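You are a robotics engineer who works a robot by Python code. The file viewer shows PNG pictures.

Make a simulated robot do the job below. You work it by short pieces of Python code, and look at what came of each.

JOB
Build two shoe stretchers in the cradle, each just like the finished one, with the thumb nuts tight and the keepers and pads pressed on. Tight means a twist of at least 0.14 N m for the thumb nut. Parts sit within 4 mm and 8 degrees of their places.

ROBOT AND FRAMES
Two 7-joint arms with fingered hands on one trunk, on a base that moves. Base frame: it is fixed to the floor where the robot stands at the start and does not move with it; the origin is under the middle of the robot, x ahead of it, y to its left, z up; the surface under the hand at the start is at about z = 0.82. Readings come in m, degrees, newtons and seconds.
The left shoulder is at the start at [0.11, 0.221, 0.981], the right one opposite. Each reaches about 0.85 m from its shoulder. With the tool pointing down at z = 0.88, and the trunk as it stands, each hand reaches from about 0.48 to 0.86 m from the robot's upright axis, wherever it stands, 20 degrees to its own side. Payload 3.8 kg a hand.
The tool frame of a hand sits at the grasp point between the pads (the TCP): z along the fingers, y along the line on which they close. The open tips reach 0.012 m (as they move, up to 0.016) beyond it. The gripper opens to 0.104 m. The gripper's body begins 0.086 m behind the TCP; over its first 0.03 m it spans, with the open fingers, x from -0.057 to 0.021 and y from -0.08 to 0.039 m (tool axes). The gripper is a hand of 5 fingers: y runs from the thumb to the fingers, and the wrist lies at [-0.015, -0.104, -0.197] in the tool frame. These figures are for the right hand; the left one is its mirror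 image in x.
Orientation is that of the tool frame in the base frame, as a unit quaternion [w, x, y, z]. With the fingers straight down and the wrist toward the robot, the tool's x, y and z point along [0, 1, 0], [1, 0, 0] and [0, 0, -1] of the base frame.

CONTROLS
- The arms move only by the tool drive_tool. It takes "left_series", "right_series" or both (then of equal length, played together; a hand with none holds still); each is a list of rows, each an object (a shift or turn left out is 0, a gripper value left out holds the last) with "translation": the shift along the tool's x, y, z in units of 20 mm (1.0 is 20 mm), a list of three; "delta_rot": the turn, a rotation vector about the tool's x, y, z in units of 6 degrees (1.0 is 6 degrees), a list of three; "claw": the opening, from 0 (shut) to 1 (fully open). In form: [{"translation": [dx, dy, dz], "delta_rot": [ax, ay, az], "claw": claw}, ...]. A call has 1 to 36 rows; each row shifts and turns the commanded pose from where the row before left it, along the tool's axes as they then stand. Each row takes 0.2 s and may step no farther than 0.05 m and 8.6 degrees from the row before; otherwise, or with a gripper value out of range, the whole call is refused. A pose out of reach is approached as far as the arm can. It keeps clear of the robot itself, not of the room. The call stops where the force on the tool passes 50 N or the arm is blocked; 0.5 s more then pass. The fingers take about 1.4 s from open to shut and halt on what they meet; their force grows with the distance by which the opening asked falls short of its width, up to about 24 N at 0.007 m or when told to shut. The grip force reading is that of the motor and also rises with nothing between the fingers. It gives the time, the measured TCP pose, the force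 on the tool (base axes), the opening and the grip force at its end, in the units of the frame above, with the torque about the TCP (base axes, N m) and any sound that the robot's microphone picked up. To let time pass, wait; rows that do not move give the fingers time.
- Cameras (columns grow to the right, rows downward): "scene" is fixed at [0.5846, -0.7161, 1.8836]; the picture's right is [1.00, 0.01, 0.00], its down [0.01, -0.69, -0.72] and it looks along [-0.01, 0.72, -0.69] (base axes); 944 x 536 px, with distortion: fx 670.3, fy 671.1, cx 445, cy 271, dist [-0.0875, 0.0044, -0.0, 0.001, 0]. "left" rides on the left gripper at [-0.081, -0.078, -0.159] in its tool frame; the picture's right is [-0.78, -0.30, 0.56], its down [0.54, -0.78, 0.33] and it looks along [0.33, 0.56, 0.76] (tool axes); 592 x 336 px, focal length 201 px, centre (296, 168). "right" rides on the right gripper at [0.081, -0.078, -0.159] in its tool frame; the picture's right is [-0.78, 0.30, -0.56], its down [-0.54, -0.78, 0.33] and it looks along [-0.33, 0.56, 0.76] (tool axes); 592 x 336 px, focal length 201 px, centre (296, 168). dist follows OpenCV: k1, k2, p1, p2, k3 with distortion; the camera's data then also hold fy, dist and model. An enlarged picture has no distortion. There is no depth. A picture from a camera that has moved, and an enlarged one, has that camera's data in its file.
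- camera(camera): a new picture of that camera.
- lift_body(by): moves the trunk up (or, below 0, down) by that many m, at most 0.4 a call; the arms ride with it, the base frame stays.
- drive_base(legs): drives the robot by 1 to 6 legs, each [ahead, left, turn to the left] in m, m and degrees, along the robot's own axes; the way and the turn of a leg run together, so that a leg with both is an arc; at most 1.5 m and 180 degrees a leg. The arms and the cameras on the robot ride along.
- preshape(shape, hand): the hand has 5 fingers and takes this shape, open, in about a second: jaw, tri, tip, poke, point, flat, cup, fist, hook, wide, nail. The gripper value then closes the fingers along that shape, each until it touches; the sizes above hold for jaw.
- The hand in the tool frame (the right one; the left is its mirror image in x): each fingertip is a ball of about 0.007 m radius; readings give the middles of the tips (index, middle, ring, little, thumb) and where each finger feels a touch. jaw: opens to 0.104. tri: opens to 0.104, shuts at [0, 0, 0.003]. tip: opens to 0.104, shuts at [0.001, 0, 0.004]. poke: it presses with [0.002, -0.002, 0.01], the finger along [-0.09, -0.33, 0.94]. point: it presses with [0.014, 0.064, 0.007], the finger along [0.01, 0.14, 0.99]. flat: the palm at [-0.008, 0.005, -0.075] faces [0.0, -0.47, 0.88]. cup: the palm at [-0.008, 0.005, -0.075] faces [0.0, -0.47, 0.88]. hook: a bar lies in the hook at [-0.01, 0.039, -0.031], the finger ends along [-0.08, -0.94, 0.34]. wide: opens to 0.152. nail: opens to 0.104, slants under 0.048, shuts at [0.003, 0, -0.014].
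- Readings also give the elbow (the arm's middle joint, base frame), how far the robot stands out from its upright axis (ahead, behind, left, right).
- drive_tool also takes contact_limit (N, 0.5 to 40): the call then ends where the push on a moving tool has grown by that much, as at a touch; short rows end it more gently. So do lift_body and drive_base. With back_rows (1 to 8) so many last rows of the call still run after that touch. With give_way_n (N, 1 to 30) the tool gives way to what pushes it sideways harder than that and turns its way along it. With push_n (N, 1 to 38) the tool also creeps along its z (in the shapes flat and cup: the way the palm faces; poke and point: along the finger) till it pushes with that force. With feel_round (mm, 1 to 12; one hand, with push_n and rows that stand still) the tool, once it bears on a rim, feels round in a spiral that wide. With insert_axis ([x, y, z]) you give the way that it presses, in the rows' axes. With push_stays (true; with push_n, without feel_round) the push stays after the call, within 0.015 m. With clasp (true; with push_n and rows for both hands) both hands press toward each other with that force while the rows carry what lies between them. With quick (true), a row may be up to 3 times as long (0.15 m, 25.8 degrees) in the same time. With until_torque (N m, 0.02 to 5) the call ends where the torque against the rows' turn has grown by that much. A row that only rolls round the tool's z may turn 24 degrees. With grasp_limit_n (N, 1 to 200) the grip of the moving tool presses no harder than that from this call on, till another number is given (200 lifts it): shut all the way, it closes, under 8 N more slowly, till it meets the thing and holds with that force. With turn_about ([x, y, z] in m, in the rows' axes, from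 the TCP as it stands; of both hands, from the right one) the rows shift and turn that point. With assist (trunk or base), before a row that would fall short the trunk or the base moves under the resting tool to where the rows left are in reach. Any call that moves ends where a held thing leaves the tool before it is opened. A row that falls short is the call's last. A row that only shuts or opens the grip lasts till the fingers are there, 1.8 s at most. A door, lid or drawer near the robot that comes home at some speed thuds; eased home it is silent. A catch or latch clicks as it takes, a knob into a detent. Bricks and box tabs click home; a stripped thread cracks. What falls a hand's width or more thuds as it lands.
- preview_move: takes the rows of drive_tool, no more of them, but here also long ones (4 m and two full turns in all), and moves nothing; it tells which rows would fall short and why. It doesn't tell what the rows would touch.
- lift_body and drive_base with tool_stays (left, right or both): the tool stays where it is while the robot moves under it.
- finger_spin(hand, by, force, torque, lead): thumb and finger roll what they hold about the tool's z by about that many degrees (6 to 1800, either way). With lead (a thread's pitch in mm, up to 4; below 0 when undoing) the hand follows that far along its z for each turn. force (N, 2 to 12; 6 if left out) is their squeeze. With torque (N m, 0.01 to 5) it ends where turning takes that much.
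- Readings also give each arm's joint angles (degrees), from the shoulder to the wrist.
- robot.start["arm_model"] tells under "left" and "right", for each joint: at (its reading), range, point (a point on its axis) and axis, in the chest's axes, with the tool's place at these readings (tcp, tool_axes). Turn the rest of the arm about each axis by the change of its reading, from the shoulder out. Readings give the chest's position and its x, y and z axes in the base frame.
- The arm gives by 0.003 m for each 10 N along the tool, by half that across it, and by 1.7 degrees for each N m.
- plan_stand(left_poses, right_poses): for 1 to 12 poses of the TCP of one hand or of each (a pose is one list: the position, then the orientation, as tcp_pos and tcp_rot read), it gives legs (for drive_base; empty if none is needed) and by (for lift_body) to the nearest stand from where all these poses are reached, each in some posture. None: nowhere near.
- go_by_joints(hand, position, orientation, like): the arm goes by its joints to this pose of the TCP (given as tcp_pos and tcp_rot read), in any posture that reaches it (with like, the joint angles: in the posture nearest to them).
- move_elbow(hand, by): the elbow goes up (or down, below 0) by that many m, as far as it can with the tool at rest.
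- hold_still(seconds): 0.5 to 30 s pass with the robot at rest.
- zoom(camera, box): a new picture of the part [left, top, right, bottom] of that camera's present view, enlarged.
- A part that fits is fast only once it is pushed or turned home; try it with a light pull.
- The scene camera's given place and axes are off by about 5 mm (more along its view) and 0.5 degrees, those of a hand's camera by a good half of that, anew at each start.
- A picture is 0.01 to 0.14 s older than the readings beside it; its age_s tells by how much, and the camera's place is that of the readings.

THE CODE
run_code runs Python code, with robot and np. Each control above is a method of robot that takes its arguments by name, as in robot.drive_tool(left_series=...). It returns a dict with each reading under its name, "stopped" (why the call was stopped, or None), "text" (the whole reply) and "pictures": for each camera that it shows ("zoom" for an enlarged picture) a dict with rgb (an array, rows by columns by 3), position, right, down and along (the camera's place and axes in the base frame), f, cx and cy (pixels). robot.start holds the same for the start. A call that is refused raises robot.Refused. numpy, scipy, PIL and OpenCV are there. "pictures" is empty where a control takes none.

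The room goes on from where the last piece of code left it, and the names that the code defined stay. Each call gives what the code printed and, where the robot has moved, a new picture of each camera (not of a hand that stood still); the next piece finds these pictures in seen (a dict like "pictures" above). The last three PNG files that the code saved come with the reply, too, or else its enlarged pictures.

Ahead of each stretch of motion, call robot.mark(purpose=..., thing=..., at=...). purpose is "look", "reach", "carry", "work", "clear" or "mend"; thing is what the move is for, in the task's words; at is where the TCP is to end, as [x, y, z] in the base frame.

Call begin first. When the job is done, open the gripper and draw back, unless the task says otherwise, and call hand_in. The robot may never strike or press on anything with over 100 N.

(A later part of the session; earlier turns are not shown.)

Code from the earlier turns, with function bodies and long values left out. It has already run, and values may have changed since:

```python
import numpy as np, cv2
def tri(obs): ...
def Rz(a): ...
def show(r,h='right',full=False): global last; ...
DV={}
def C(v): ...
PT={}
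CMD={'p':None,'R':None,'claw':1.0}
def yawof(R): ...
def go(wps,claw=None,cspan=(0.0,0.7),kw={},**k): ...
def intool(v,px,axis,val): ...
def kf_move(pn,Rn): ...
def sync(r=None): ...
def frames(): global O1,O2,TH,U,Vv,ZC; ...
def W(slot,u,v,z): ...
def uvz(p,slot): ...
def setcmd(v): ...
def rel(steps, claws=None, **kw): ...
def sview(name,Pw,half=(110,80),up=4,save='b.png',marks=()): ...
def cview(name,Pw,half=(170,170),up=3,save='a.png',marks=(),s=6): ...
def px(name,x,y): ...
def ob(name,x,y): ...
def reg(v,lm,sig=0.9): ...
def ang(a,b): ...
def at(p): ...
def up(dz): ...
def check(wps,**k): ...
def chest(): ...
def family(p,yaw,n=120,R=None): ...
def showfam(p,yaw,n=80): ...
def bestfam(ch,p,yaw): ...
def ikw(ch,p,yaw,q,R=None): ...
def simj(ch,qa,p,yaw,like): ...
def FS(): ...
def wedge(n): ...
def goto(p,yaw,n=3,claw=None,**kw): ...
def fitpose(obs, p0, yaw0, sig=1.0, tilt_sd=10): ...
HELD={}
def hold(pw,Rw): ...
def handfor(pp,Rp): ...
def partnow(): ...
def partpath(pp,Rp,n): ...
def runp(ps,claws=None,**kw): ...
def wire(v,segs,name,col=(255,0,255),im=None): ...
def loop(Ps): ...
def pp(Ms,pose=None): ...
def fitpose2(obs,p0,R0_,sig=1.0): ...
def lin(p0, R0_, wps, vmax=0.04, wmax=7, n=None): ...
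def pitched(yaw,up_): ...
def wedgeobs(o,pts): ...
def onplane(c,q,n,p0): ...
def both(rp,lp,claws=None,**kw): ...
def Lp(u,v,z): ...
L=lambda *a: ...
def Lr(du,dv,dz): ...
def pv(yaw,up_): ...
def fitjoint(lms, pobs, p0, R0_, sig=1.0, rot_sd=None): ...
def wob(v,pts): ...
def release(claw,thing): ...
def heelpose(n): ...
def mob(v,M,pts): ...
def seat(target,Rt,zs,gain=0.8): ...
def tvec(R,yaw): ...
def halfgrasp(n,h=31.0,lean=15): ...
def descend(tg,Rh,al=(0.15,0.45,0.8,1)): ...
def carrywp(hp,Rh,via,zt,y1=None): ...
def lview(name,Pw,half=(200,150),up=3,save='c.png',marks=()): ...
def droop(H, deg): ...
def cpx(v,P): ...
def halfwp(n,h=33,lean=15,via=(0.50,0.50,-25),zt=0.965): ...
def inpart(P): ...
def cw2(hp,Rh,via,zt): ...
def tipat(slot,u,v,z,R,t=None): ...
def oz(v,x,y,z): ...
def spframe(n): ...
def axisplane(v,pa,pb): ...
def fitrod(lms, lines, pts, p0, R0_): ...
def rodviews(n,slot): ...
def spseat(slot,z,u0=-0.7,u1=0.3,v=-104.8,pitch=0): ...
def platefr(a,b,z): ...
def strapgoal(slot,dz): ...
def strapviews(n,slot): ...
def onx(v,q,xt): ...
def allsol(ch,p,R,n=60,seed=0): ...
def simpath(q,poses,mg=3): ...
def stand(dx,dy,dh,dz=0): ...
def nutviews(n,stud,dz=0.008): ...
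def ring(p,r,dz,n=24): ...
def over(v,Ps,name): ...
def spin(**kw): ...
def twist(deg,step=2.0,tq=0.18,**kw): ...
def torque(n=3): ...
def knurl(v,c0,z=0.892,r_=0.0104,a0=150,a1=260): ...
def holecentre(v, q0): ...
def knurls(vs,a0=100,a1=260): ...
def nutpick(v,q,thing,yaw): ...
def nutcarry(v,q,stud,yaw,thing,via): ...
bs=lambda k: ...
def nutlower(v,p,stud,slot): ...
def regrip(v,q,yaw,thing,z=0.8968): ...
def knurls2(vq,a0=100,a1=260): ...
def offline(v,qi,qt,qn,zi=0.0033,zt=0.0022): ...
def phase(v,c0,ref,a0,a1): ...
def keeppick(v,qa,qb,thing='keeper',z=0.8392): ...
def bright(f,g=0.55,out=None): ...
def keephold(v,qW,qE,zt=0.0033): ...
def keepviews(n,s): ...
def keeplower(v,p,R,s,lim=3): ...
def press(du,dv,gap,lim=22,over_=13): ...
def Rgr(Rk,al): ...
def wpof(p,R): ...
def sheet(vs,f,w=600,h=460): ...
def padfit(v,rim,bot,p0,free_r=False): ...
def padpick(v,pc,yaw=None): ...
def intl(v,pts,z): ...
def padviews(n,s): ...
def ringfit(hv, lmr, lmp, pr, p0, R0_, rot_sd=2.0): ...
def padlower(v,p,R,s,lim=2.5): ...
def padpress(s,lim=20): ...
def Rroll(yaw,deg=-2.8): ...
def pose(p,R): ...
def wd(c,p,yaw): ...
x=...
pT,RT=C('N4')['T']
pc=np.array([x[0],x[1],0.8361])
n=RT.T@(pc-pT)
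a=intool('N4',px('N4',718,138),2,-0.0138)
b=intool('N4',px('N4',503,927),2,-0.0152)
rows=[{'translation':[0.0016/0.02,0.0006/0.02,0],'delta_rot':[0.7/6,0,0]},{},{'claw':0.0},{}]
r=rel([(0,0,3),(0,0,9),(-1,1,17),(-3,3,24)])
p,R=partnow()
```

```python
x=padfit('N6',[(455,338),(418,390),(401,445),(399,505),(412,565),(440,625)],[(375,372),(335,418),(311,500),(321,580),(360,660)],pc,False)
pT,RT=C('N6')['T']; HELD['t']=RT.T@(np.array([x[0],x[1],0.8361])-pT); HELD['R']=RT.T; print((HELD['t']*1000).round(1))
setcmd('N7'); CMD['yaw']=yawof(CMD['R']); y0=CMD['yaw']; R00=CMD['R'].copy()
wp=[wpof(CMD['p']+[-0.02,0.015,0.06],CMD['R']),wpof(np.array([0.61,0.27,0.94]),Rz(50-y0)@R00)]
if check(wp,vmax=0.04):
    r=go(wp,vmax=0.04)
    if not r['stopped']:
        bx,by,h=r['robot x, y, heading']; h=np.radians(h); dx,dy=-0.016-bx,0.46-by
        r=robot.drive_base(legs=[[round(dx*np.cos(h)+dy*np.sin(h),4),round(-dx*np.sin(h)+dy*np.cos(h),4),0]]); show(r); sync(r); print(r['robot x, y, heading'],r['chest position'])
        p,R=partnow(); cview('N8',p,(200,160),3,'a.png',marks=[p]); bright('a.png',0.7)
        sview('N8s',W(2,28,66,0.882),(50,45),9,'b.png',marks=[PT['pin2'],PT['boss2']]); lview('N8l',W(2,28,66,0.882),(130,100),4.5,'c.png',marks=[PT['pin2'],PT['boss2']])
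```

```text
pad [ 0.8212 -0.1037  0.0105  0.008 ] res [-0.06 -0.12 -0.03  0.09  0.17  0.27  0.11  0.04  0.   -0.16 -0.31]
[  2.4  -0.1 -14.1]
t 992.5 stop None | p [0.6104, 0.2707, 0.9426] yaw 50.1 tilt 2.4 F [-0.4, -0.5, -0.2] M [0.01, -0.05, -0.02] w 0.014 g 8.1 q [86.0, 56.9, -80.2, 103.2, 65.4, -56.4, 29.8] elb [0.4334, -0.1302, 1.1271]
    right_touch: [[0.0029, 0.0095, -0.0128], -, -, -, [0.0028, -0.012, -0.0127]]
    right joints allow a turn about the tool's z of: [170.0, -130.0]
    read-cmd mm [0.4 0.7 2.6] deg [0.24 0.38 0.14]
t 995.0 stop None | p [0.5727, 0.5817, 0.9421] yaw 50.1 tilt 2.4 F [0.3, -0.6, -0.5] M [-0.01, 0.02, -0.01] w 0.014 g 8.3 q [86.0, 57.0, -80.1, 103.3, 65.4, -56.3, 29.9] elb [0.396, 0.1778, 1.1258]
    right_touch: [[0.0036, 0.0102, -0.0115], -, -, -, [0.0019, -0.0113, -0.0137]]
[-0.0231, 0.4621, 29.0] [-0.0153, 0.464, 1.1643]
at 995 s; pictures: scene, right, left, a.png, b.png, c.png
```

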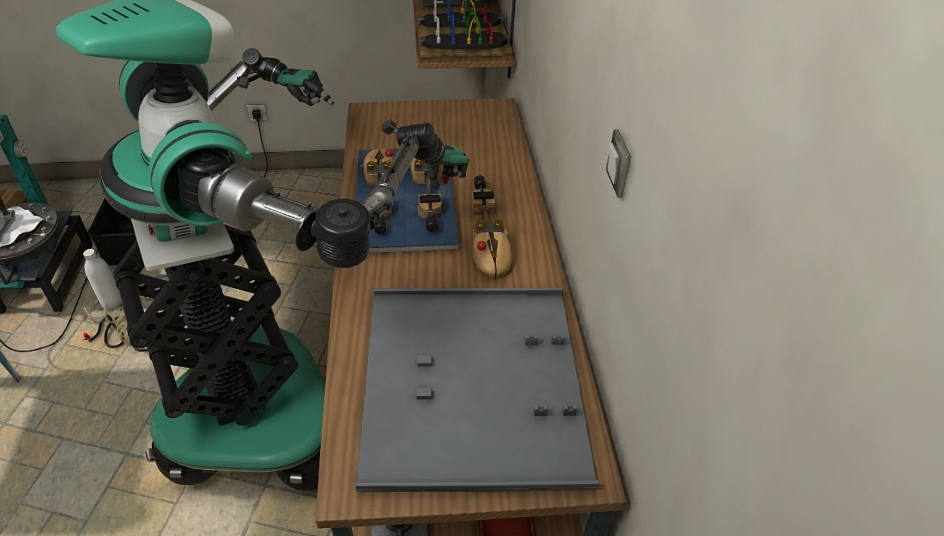

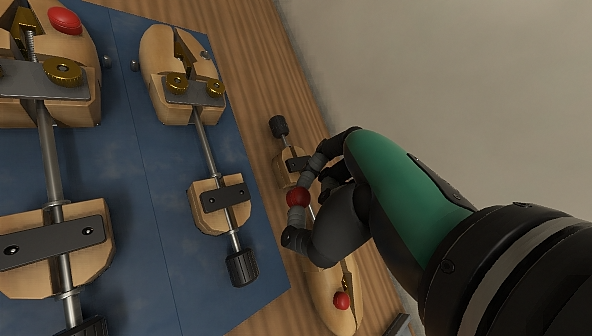

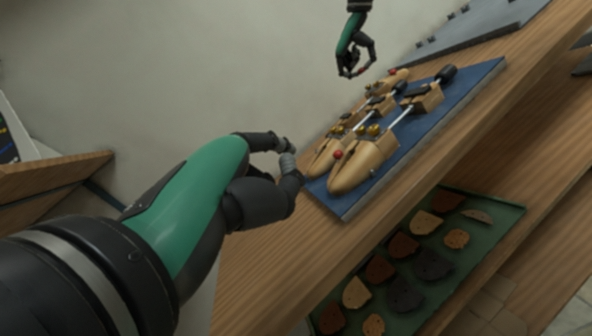

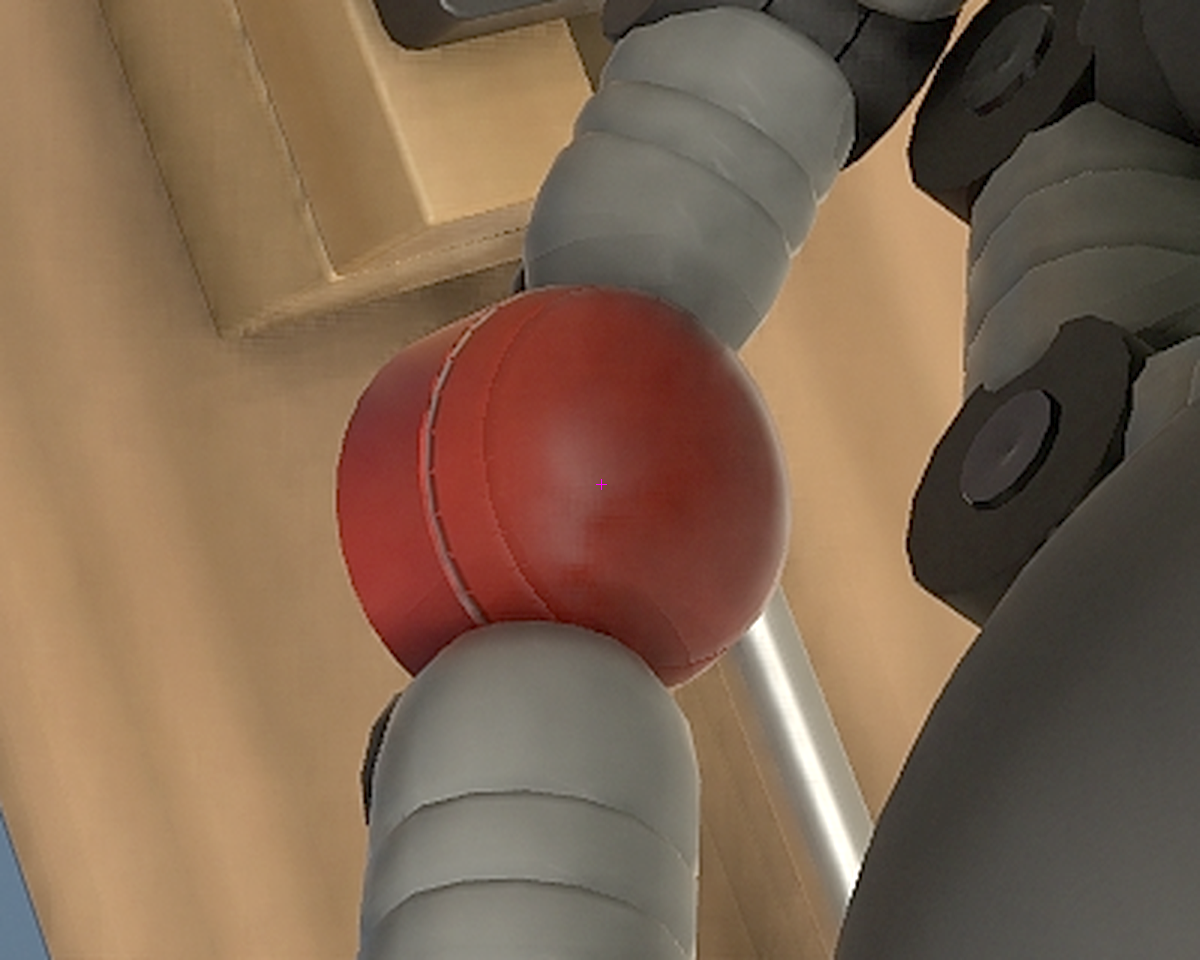

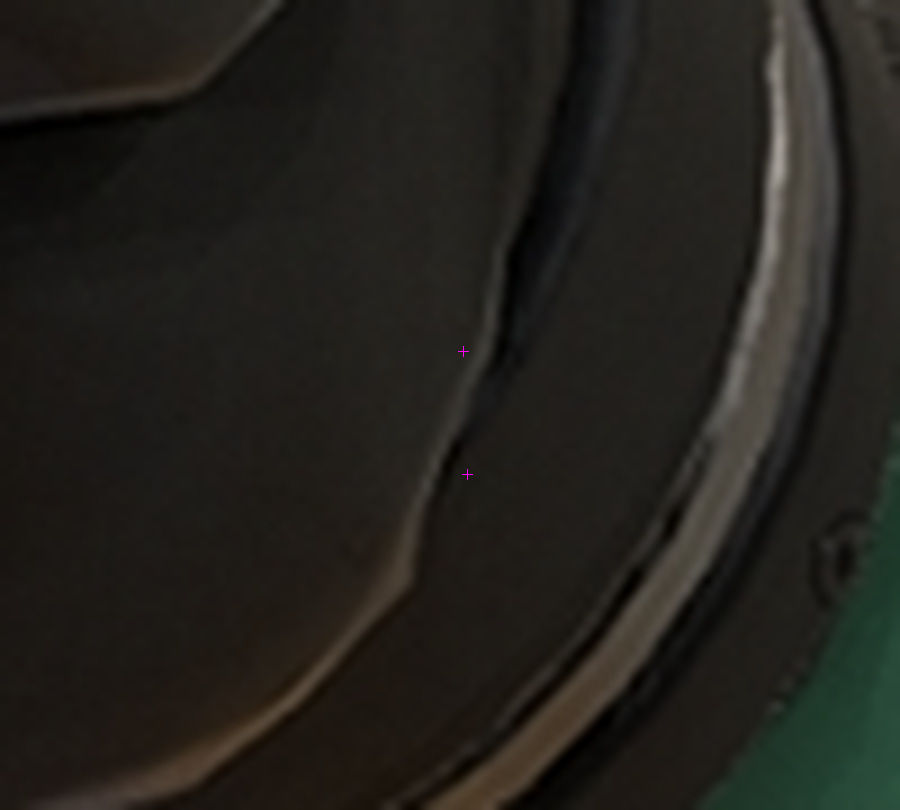

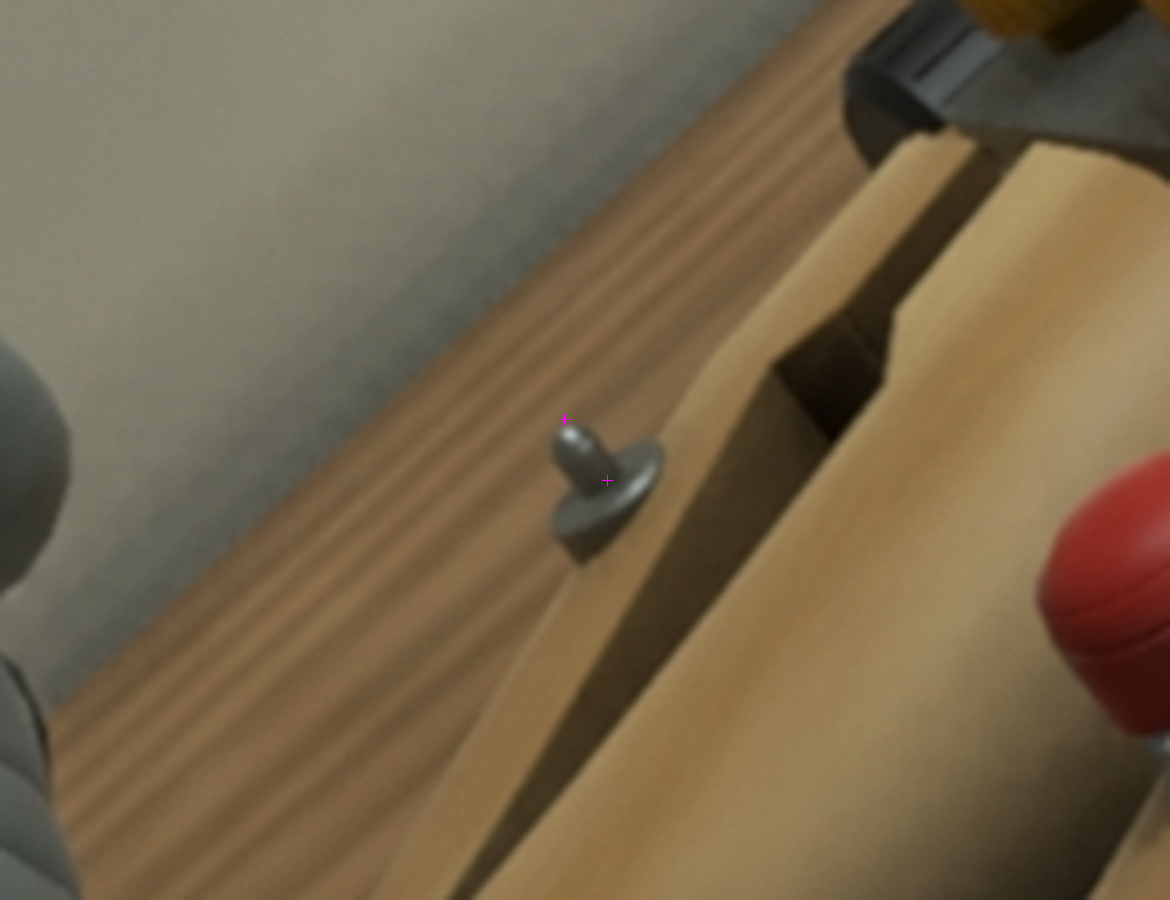

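```python
CMD['yaw']=yawof(CMD['R']); y0=CMD['yaw']; setcmd('N8')
PT['pin2']=W(2,28.3,65.8,0.8858); PT['boss2']=W(2,28.35,65.8,0.8784)
Rh=Rroll(65,-1.3); hp=PT['pin2']+[0,0,0.008+0.008]-Rh@HELD['t']; print(hp)
wp=[wpof(np.r_[hp[:2]+[0.002,-0.01],0.935],Rh),wpof(hp,Rh)]
if check(wp+[wpof(hp-[0,0,0.018],Rh)],vmax=0.04):
    robot.mark(purpose='carry',thing='pad',at=at(hp)); r=go(wp,vmax=0.04,rad=0.03); print(r['right_fingertips']); padviews('N9',2)
```

```text
[0.5489 0.8103 0.8877]
t 997.5 stop None | p [0.5494, 0.8077, 0.888] yaw 65.2 tilt 1.2 F [0.5, -0.1, -0.5] M [-0.01, -0.02, -0.03] w 0.0141 g 7.6 q [85.3, 11.8, -82.1, 56.1, 71.0, -50.1, 10.0] elb [0.3925, 0.402, 1.1047]
    right_touch: [[0.0041, 0.0094, -0.0132], -, -, -, [0.0032, -0.0112, -0.0141]]
    right joints allow a turn about the tool's z of: [80.0, -30.0]
    read-cmd mm [ 0.5 -2.6  0.3] deg [-0.11  0.08  0.15]
[[0.004, 0.0141, -0.0132], [-0.0082, -0.0015, -0.0595], [-0.0252, -0.0036, -0.0658], [-0.0366, -0.0063, -0.0712], [0.0029, -0.0155, -0.0156]]
at 997 s; pictures: scene, right, a.png, b.png, c.png
```

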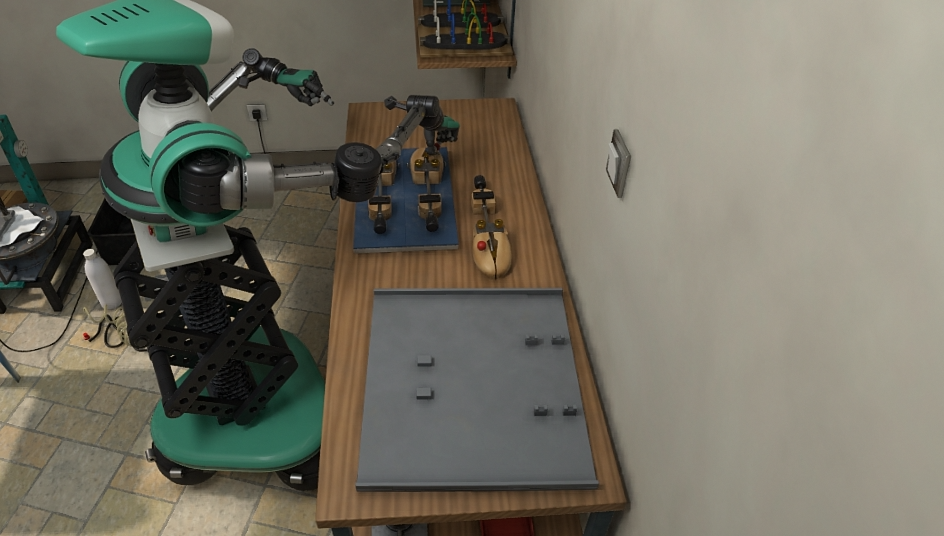

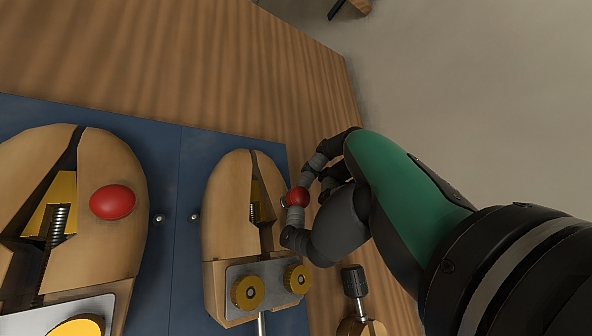

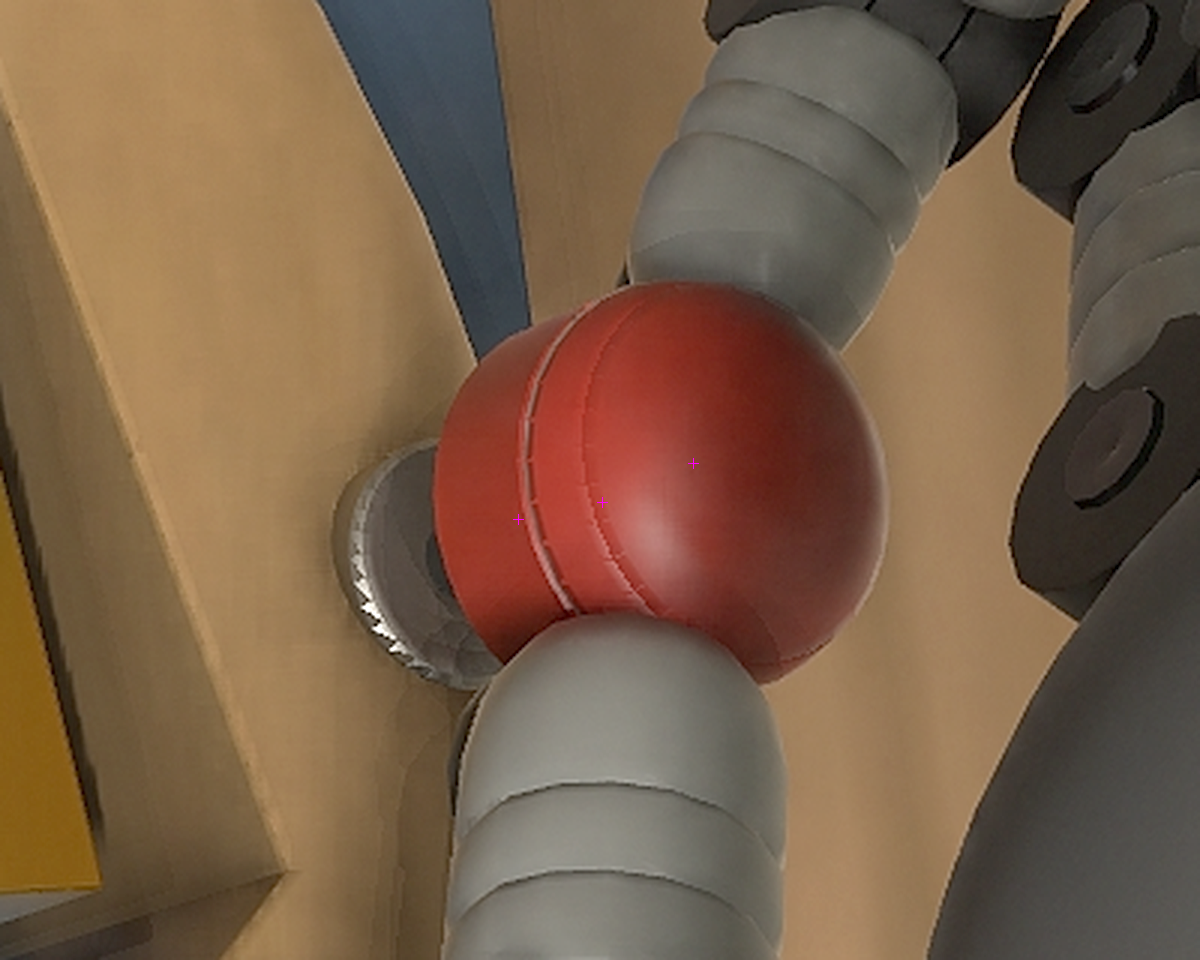

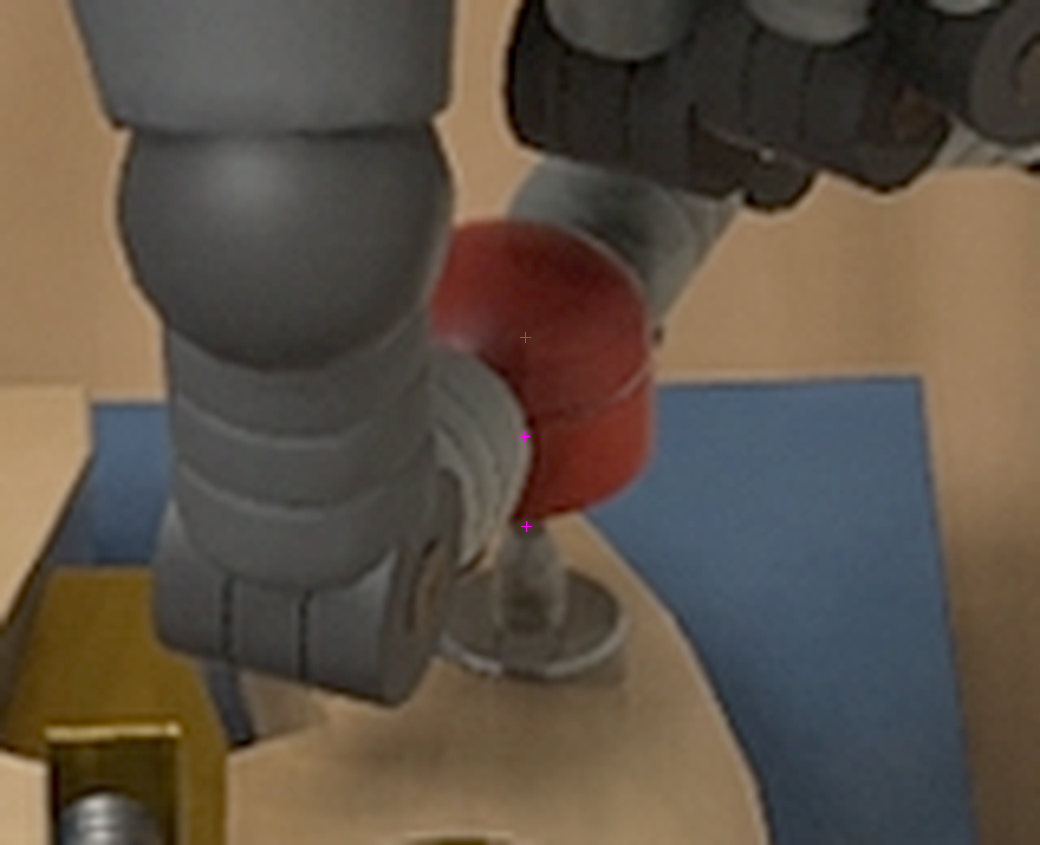

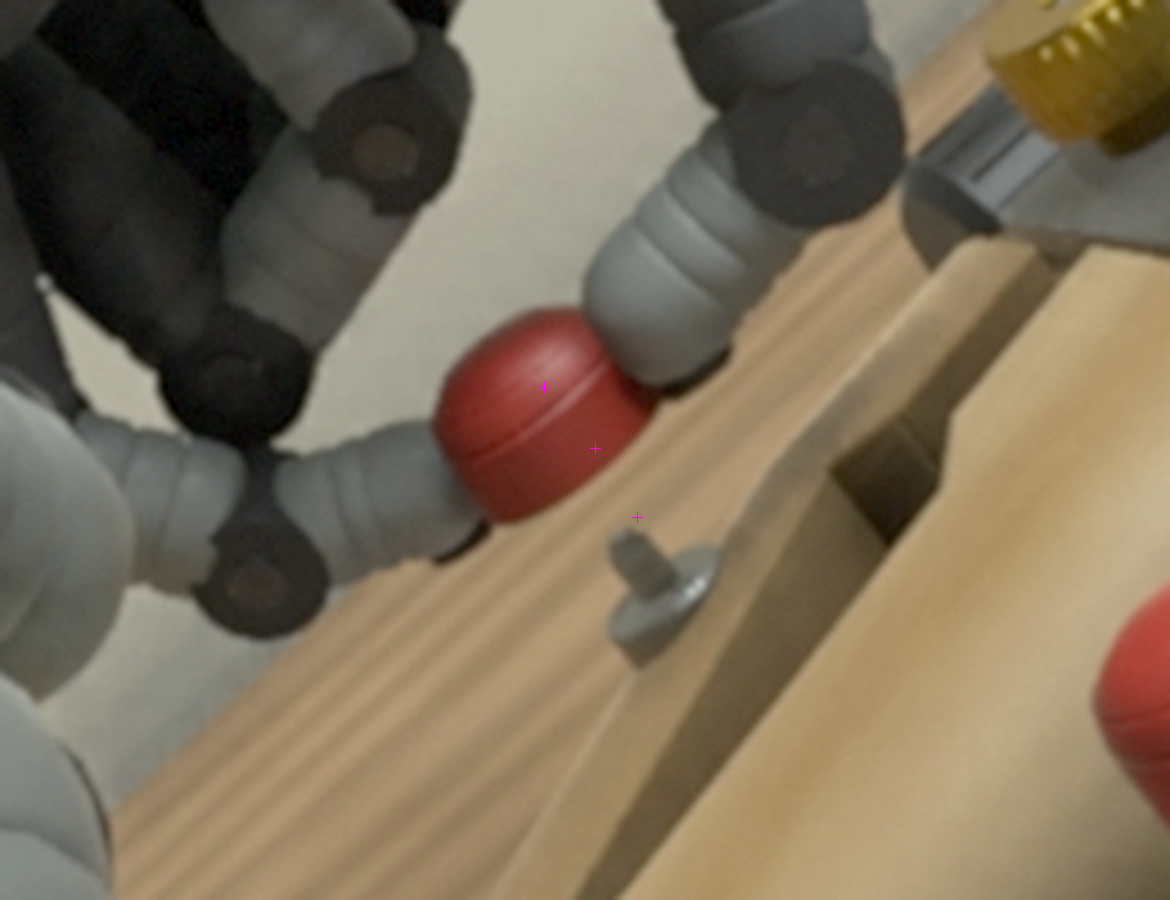

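```python
print(uvz(oz('N9s',530,620,0.8784),2))
reg('N9l',[(PT['pin2'],px('N9l',622,533)),(PT['boss2'],px('N9l',664,595))],sig=0.3)
p0,R0_=partnow()
p,R=ringfit('N9',[('N9',PT['boss2'],6.4,[(415,450),(378,480),(360,535),(368,595),(400,645),(440,675)])],[],
  [('N9',10.6,0,[(585,308),(548,355),(529,410),(527,470),(538,535),(568,603)]),('N9',10.6,-8,[(520,333),(468,380),(436,460),(440,540),(470,620),(495,655)]),
   ('N9s',10.6,0,[(540,418),(590,407),(625,388),(648,365)]),('N9s',10.6,-8,[(530,519),(580,511),(620,494),(645,470),(654,430)]),
   ('N9l',10.6,0,[(470,465),(510,443),(555,412),(600,372)]),('N9l',10.6,-8,[(500,521),(545,505),(600,470),(640,430),(655,405)])],p0,R0_)
print(uvz(p-R[:,2]*0.008,2),uvz(PT['pin2'],2),R[:,2].round(3))
```

```text
[28.5 65.3 38.5]
reg N9l [-0.1 -1.4  0.2] [-0.07 -0.02 -0.16] res [-0.3  0.6  0.4 -0.7]
res [-1.4 -0.8  0.3  0.5  0.7 -0.6  0.4  0.5  0.2  0.4 -0.4 -1.3  0.2  0.5 -0.3  0.  -0.1  0.1 -0.2  0.   0.5  0.9 -0.6 -0.5 -0.3  0.2  1.2 -2.8 -1.1 -0.9 -0.8
 -3.3  0.7  1.   1.9  3.1] tilt [1.  0.6] dv [-0.7  0.7 -0. ] sd [0.11 0.11 0.11]
[27.2 64.5 54.6] [28.3 65.8 45.9] [ 0.026 -0.004  1.   ]
at 997 s; pictures: none, as the robot has not moved
```

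```python
PT['pin2']=W(2,28.4,65.35,0.8858); PT['boss2']=W(2,28.45,65.3,0.8784); DV.pop('N9',None); DV.pop('N9l',None)
reg('N9l',[(PT['pin2'],px('N9l',622,533)),(PT['boss2'],px('N9l',664,595))],sig=0.3)
rings=[('N9',10.6,0,[(585,308),(548,355),(529,410),(527,470),(538,535),(568,603)]),('N9',10.6,-8,[(520,333),(468,380),(436,460),(440,540),(470,620),(495,655)]),
   ('N9s',10.6,0,[(540,418),(590,407),(625,388),(648,365)]),('N9s',10.6,-8,[(530,519),(580,511),(620,494),(645,470),(654,430)]),
   ('N9l',10.6,0,[(470,465),(510,443),(555,412),(600,372)]),('N9l',10.6,-8,[(500,521),(545,505),(600,470),(640,430),(655,405)])]
p,R=ringfit('N9',[('N9',PT['boss2'],6.4,[(415,450),(378,480),(360,535),(368,595),(400,645),(440,675)])],[],rings,p0,R0_)
print(uvz(p-R[:,2]*0.008,2),uvz(PT['pin2'],2),R[:,2].round(3))
A=np.radians(np.arange(0,360,20)); circ=np.c_[np.cos(A),np.sin(A),0*A]
mk=list(p+(circ*0.0106)@R.T)+list(p+(circ*0.0106-[0,0,0.008])@R.T)+list(PT['boss2']+circ*0.0064)+[PT['pin2']]
over('N9',mk,'a.png'); over('N9s',mk,'b.png'); over('N9l',mk,'c.png')
for f in ('a.png','b.png','c.png'): bright(f,0.7)
```

```text
reg N9l [-0.1 -1.6  0.2] [-0.08 -0.02 -0.19] res [-0.4  0.6  0.4 -0.7]
res [-1.8 -1.1  0.1  0.5  0.9 -0.2  0.8  0.9  0.5  0.5 -0.4 -1.6  0.2  0.6 -0.3 -0.1 -0.2 -0.1 -0.   0.2  0.7  1.1 -0.3 -0.2 -0.   0.6  1.3 -3.4 -1.3 -1.  -0.9
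 -4.2  0.4  0.8  1.8  3.1] tilt [0.7 0.3] dv [-0.6  0.3 -0.1] sd [0.11 0.11 0.11]
[27.2 64.1 54.7] [28.4 65.3 45.9] [0.021 0.003 1.   ]
at 997 s; pictures: a.png, b.png, c.png
```

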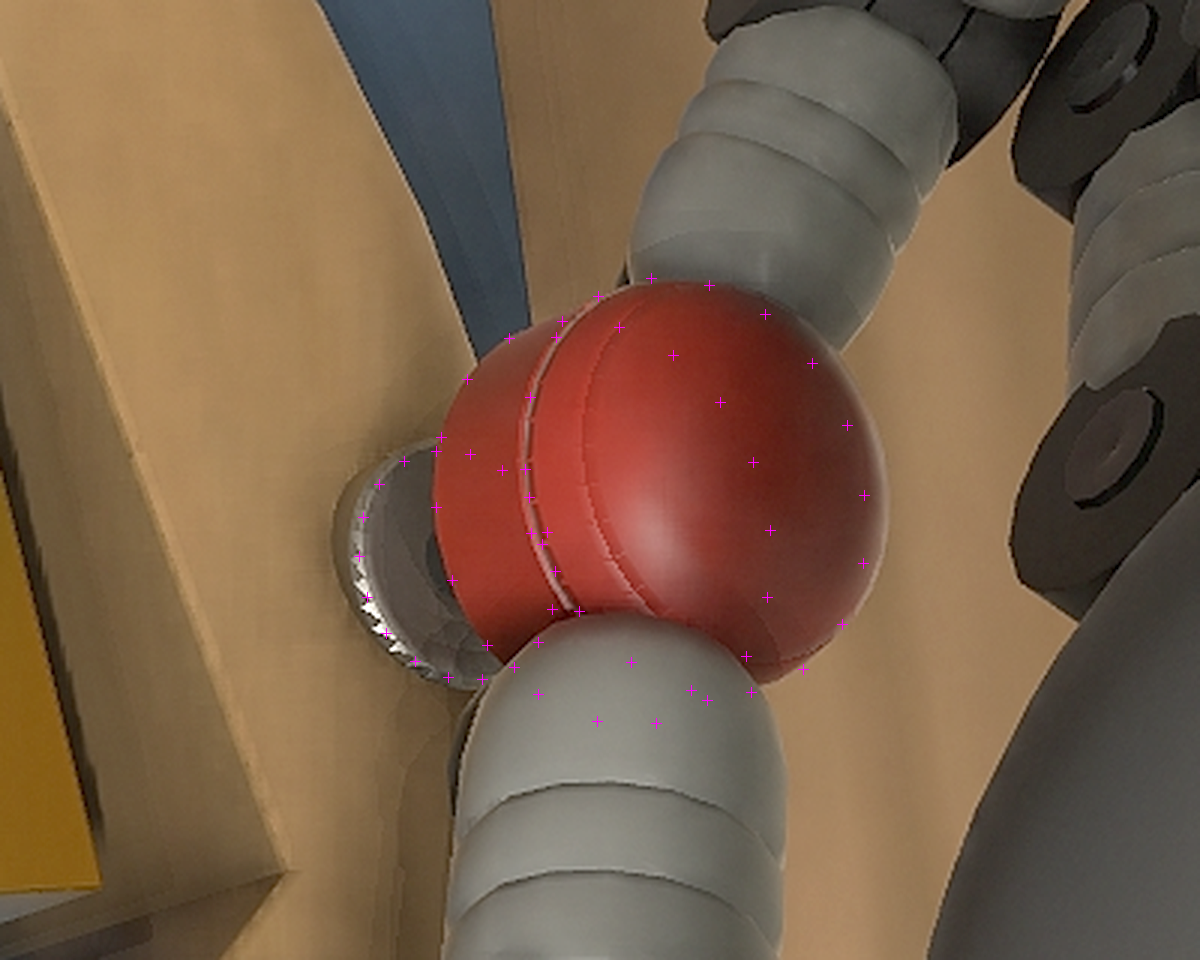

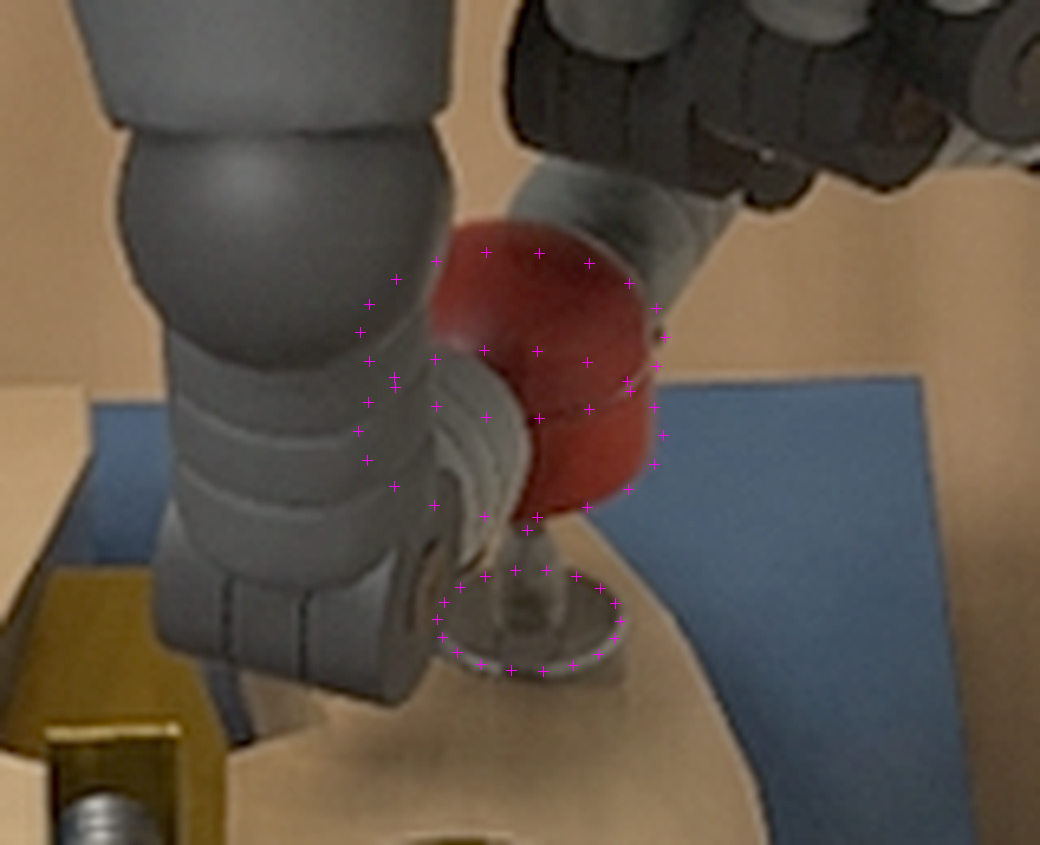

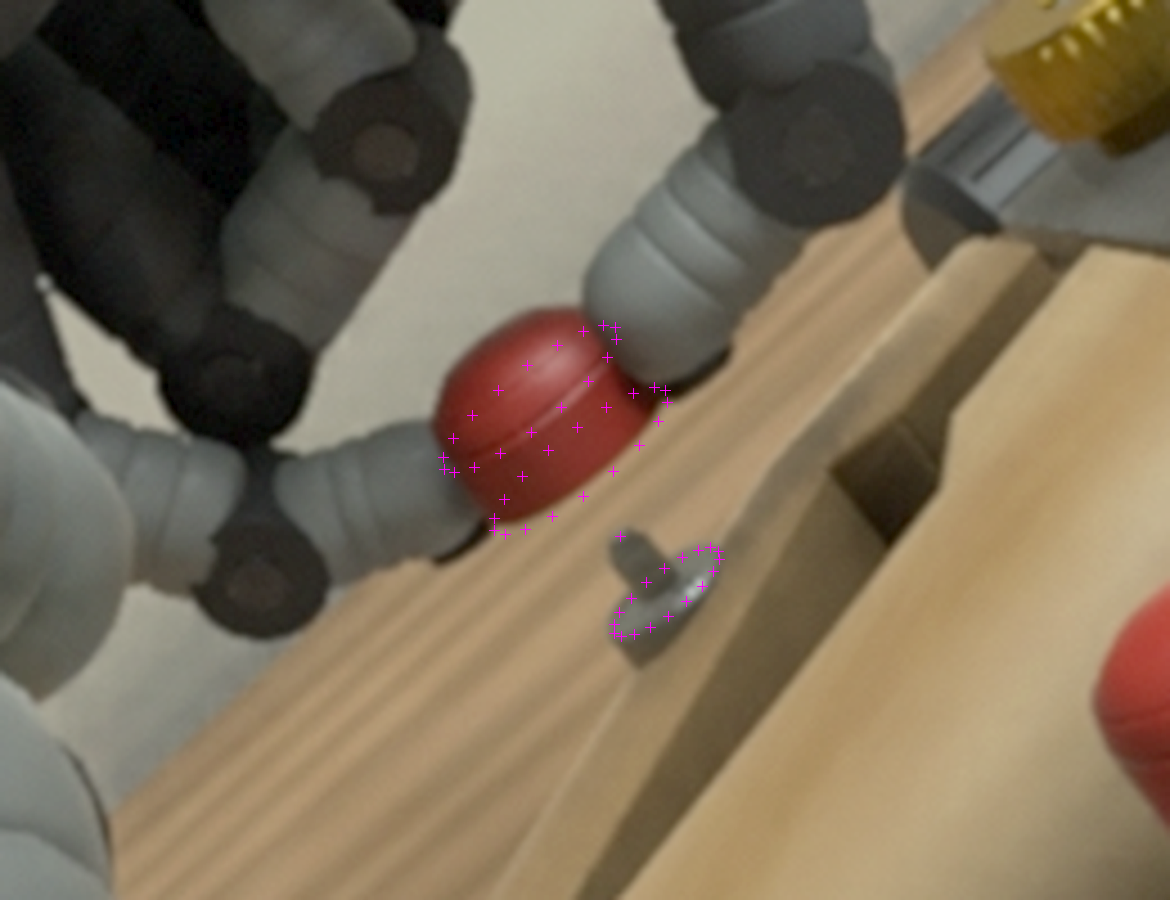

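```python
best=None
for rr,hh in ((10.3,8),(10.0,8),(9.8,8),(10.0,7.7)):
    rg=[(v,rr,(-hh if dz else 0),qs) for v,_,dz,qs in rings]
    p,R=ringfit('N9',[('N9',PT['boss2'],6.4,[(415,450),(378,480),(360,535),(368,595),(400,645),(440,675)])],[],rg,p0,R0_,rot_sd=3)
    print(rr,hh,uvz(p-R[:,2]*hh/1000,2),uvz(PT['pin2'],2),R[:,2].round(3))
    if (rr,hh)==(10.0,8): best=(p,R)
```

```text
res [-1.7 -0.9  0.4  0.8  1.1 -0.1  0.2  0.6  0.4  0.5 -0.4 -1.7  0.1  0.8 -0.   0.  -0.5 -0.7  0.2  0.3  0.6  0.6 -0.2 -0.3 -0.3  0.   0.3 -3.5 -1.2 -0.8 -0.5
 -4.4  0.6  1.1  2.1  3.5] tilt [1.4 0.7] dv [-0.6  0.2  0. ] sd [0.11 0.11 0.11]
10.3 8 [27.1 64.3 54.5] [28.4 65.3 45.9] [ 0.027 -0.011  1.   ]
res [-1.6 -0.6  0.8  1.2  1.4 -0.  -0.5  0.3  0.3  0.6 -0.4 -1.9 -0.1  1.   0.2  0.1 -0.9 -1.5  0.4  0.4  0.5  0.1 -0.2 -0.3 -0.6 -0.6 -0.6 -3.6 -1.1 -0.5 -0.2
 -4.7  0.8  1.4  2.5  3.8] tilt [2.2 1. ] dv [-0.5  0.2  0.1] sd [0.11 0.11 0.11]
10.0 8 [27.  64.5 54.2] [28.4 65.3 45.9] [ 0.033 -0.023  0.999]
res [-1.8 -0.8  0.7  1.1  1.4  0.1 -1.1 -0.1  0.1  0.6 -0.1 -1.6  0.5  1.5  0.6  0.3 -1.1 -2.   1.1  1.   0.8  0.   0.3  0.1 -0.4 -0.8 -1.3 -3.5 -0.7  0.   0.6
 -4.5  1.2  2.   3.3  2.9] tilt [3.5 1.5] dv [-0.5  0.3  0.1] sd [0.11 0.1  0.11]
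9.8 8 [27.  64.9 53.8] [28.4 65.3 45.9] [ 0.041 -0.047  0.998]
res [-1.7 -0.7  0.7  1.2  1.4  0.  -0.5  0.4  0.5  0.7 -0.2 -1.6 -0.   1.   0.  -0.2 -1.1 -1.6  0.7  0.8  0.9  0.3 -0.4 -0.5 -0.7 -0.8 -1.  -3.3 -0.8 -0.4 -0.1
 -4.9  0.5  0.9  2.   3.4] tilt [1.9 1.9] dv [-0.5  0.3 -0. ] sd [0.11 0.11 0.11]
10.0 7.7 [26.8 64.5 54.3] [28.4 65.3 45.9] [ 0.049 -0.019  0.999]
at 997 s; pictures: none, as the robot has not moved
```

```python
p,R=ringfit('N9',[('N9',PT['boss2'],6.4,[(415,450),(378,480),(360,535),(368,595),(400,645),(440,675)])],[],[(v,10.3,dz,qs) for v,_,dz,qs in rings[:4]],p0,R0_,rot_sd=3)
b=p-R[:,2]*0.008; print('right+scene',uvz(b,2),R[:,2].round(3),cpx('N9',b),cpx('N9s',b),cpx('N9l',b))
qr=cpx('N9',b); qs=cpx('N9s',b)
for nm,o in (('left+scene',[ob('N9l',576,461),ob('N9s',*qs)]),('left+right',[ob('N9l',576,461),ob('N9',*qr)]),('all',[ob('N9l',576,461),ob('N9',*qr),ob('N9s',*qs)])):
    P,rs=tri(o); print(nm,uvz(P,2),rs)
print(uvz(PT['pin2'],2), uvz(partnow()[0],2))
```

```text
res [-0.7 -0.3  0.4  0.3  0.3 -1.1 -0.5  0.   0.2  0.7  0.1 -0.8 -0.3  0.3 -0.2  0.2 -0.1 -0.1  0.4  0.3  0.4  0.2 -0.1 -0.3 -0.5 -0.4 -0. ] tilt [2.1 0.2] dv [-0.2  0.2 -0.6] sd [0.12 0.14 0.17]
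right+scene [26.9 63.9 54.7] [ 0.02  -0.023  1.   ] (np.float64(603.0), np.float64(517.0)) (np.float64(506.0), np.float64(434.0)) (np.float64(582.0), np.float64(460.0))
left+scene [27.  64.3 54.8] [0.2, 0.2]
left+right [27.  64.2 54.8] [0.3, 0.3]
all [27.  64.1 54.7] [0.4, 0.2, 0.2]
[28.4 65.3 45.9] [28.3 64.9 61.9]
at 997 s; pictures: none, as the robot has not moved
```

```python
pb=W(2,27.0,64.1,ZC+0.0547); p=pb+R[:,2]*0.008
robot.mark(purpose='carry',thing='pad',at=at(PT['boss2']+[0,0,-0.005]))
r=padlower('N9',p,R,2); padviews('N10',2)
```

```text
corr [ 1.4  1.2 -8.8]
t 1000.1 stop stopped in row 10 (right hand): the force on the tool changed by as much as was asked; the commanded pose now lies on the row's line, as far along as the tool got | p [0.5499, 0.81, 0.8737] yaw 65.2 tilt 1.2 F [1.0, 0.0, 0.5] M [-0.04, 0.0, 0.05] w 0.0141 g 8.2 q [84.0, 10.7, -82.1, 54.0, 70.7, -48.8, 8.9] elb [0.3869, 0.4051, 1.0993]
    right_touch: [[0.0045, 0.0099, -0.0122], -, -, -, [0.0017, -0.011, -0.0126]]
    right joints allow a turn about the tool's z of: [70.0, -30.0]
    stopped in row 10 (right hand): the force on the tool changed by as much as was asked; the commanded pose now lies on the row's line, as far along as the tool got
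pad bottom [27.8 66.  41.1]
at 1000 s; pictures: scene, right, a.png, b.png, c.png
```

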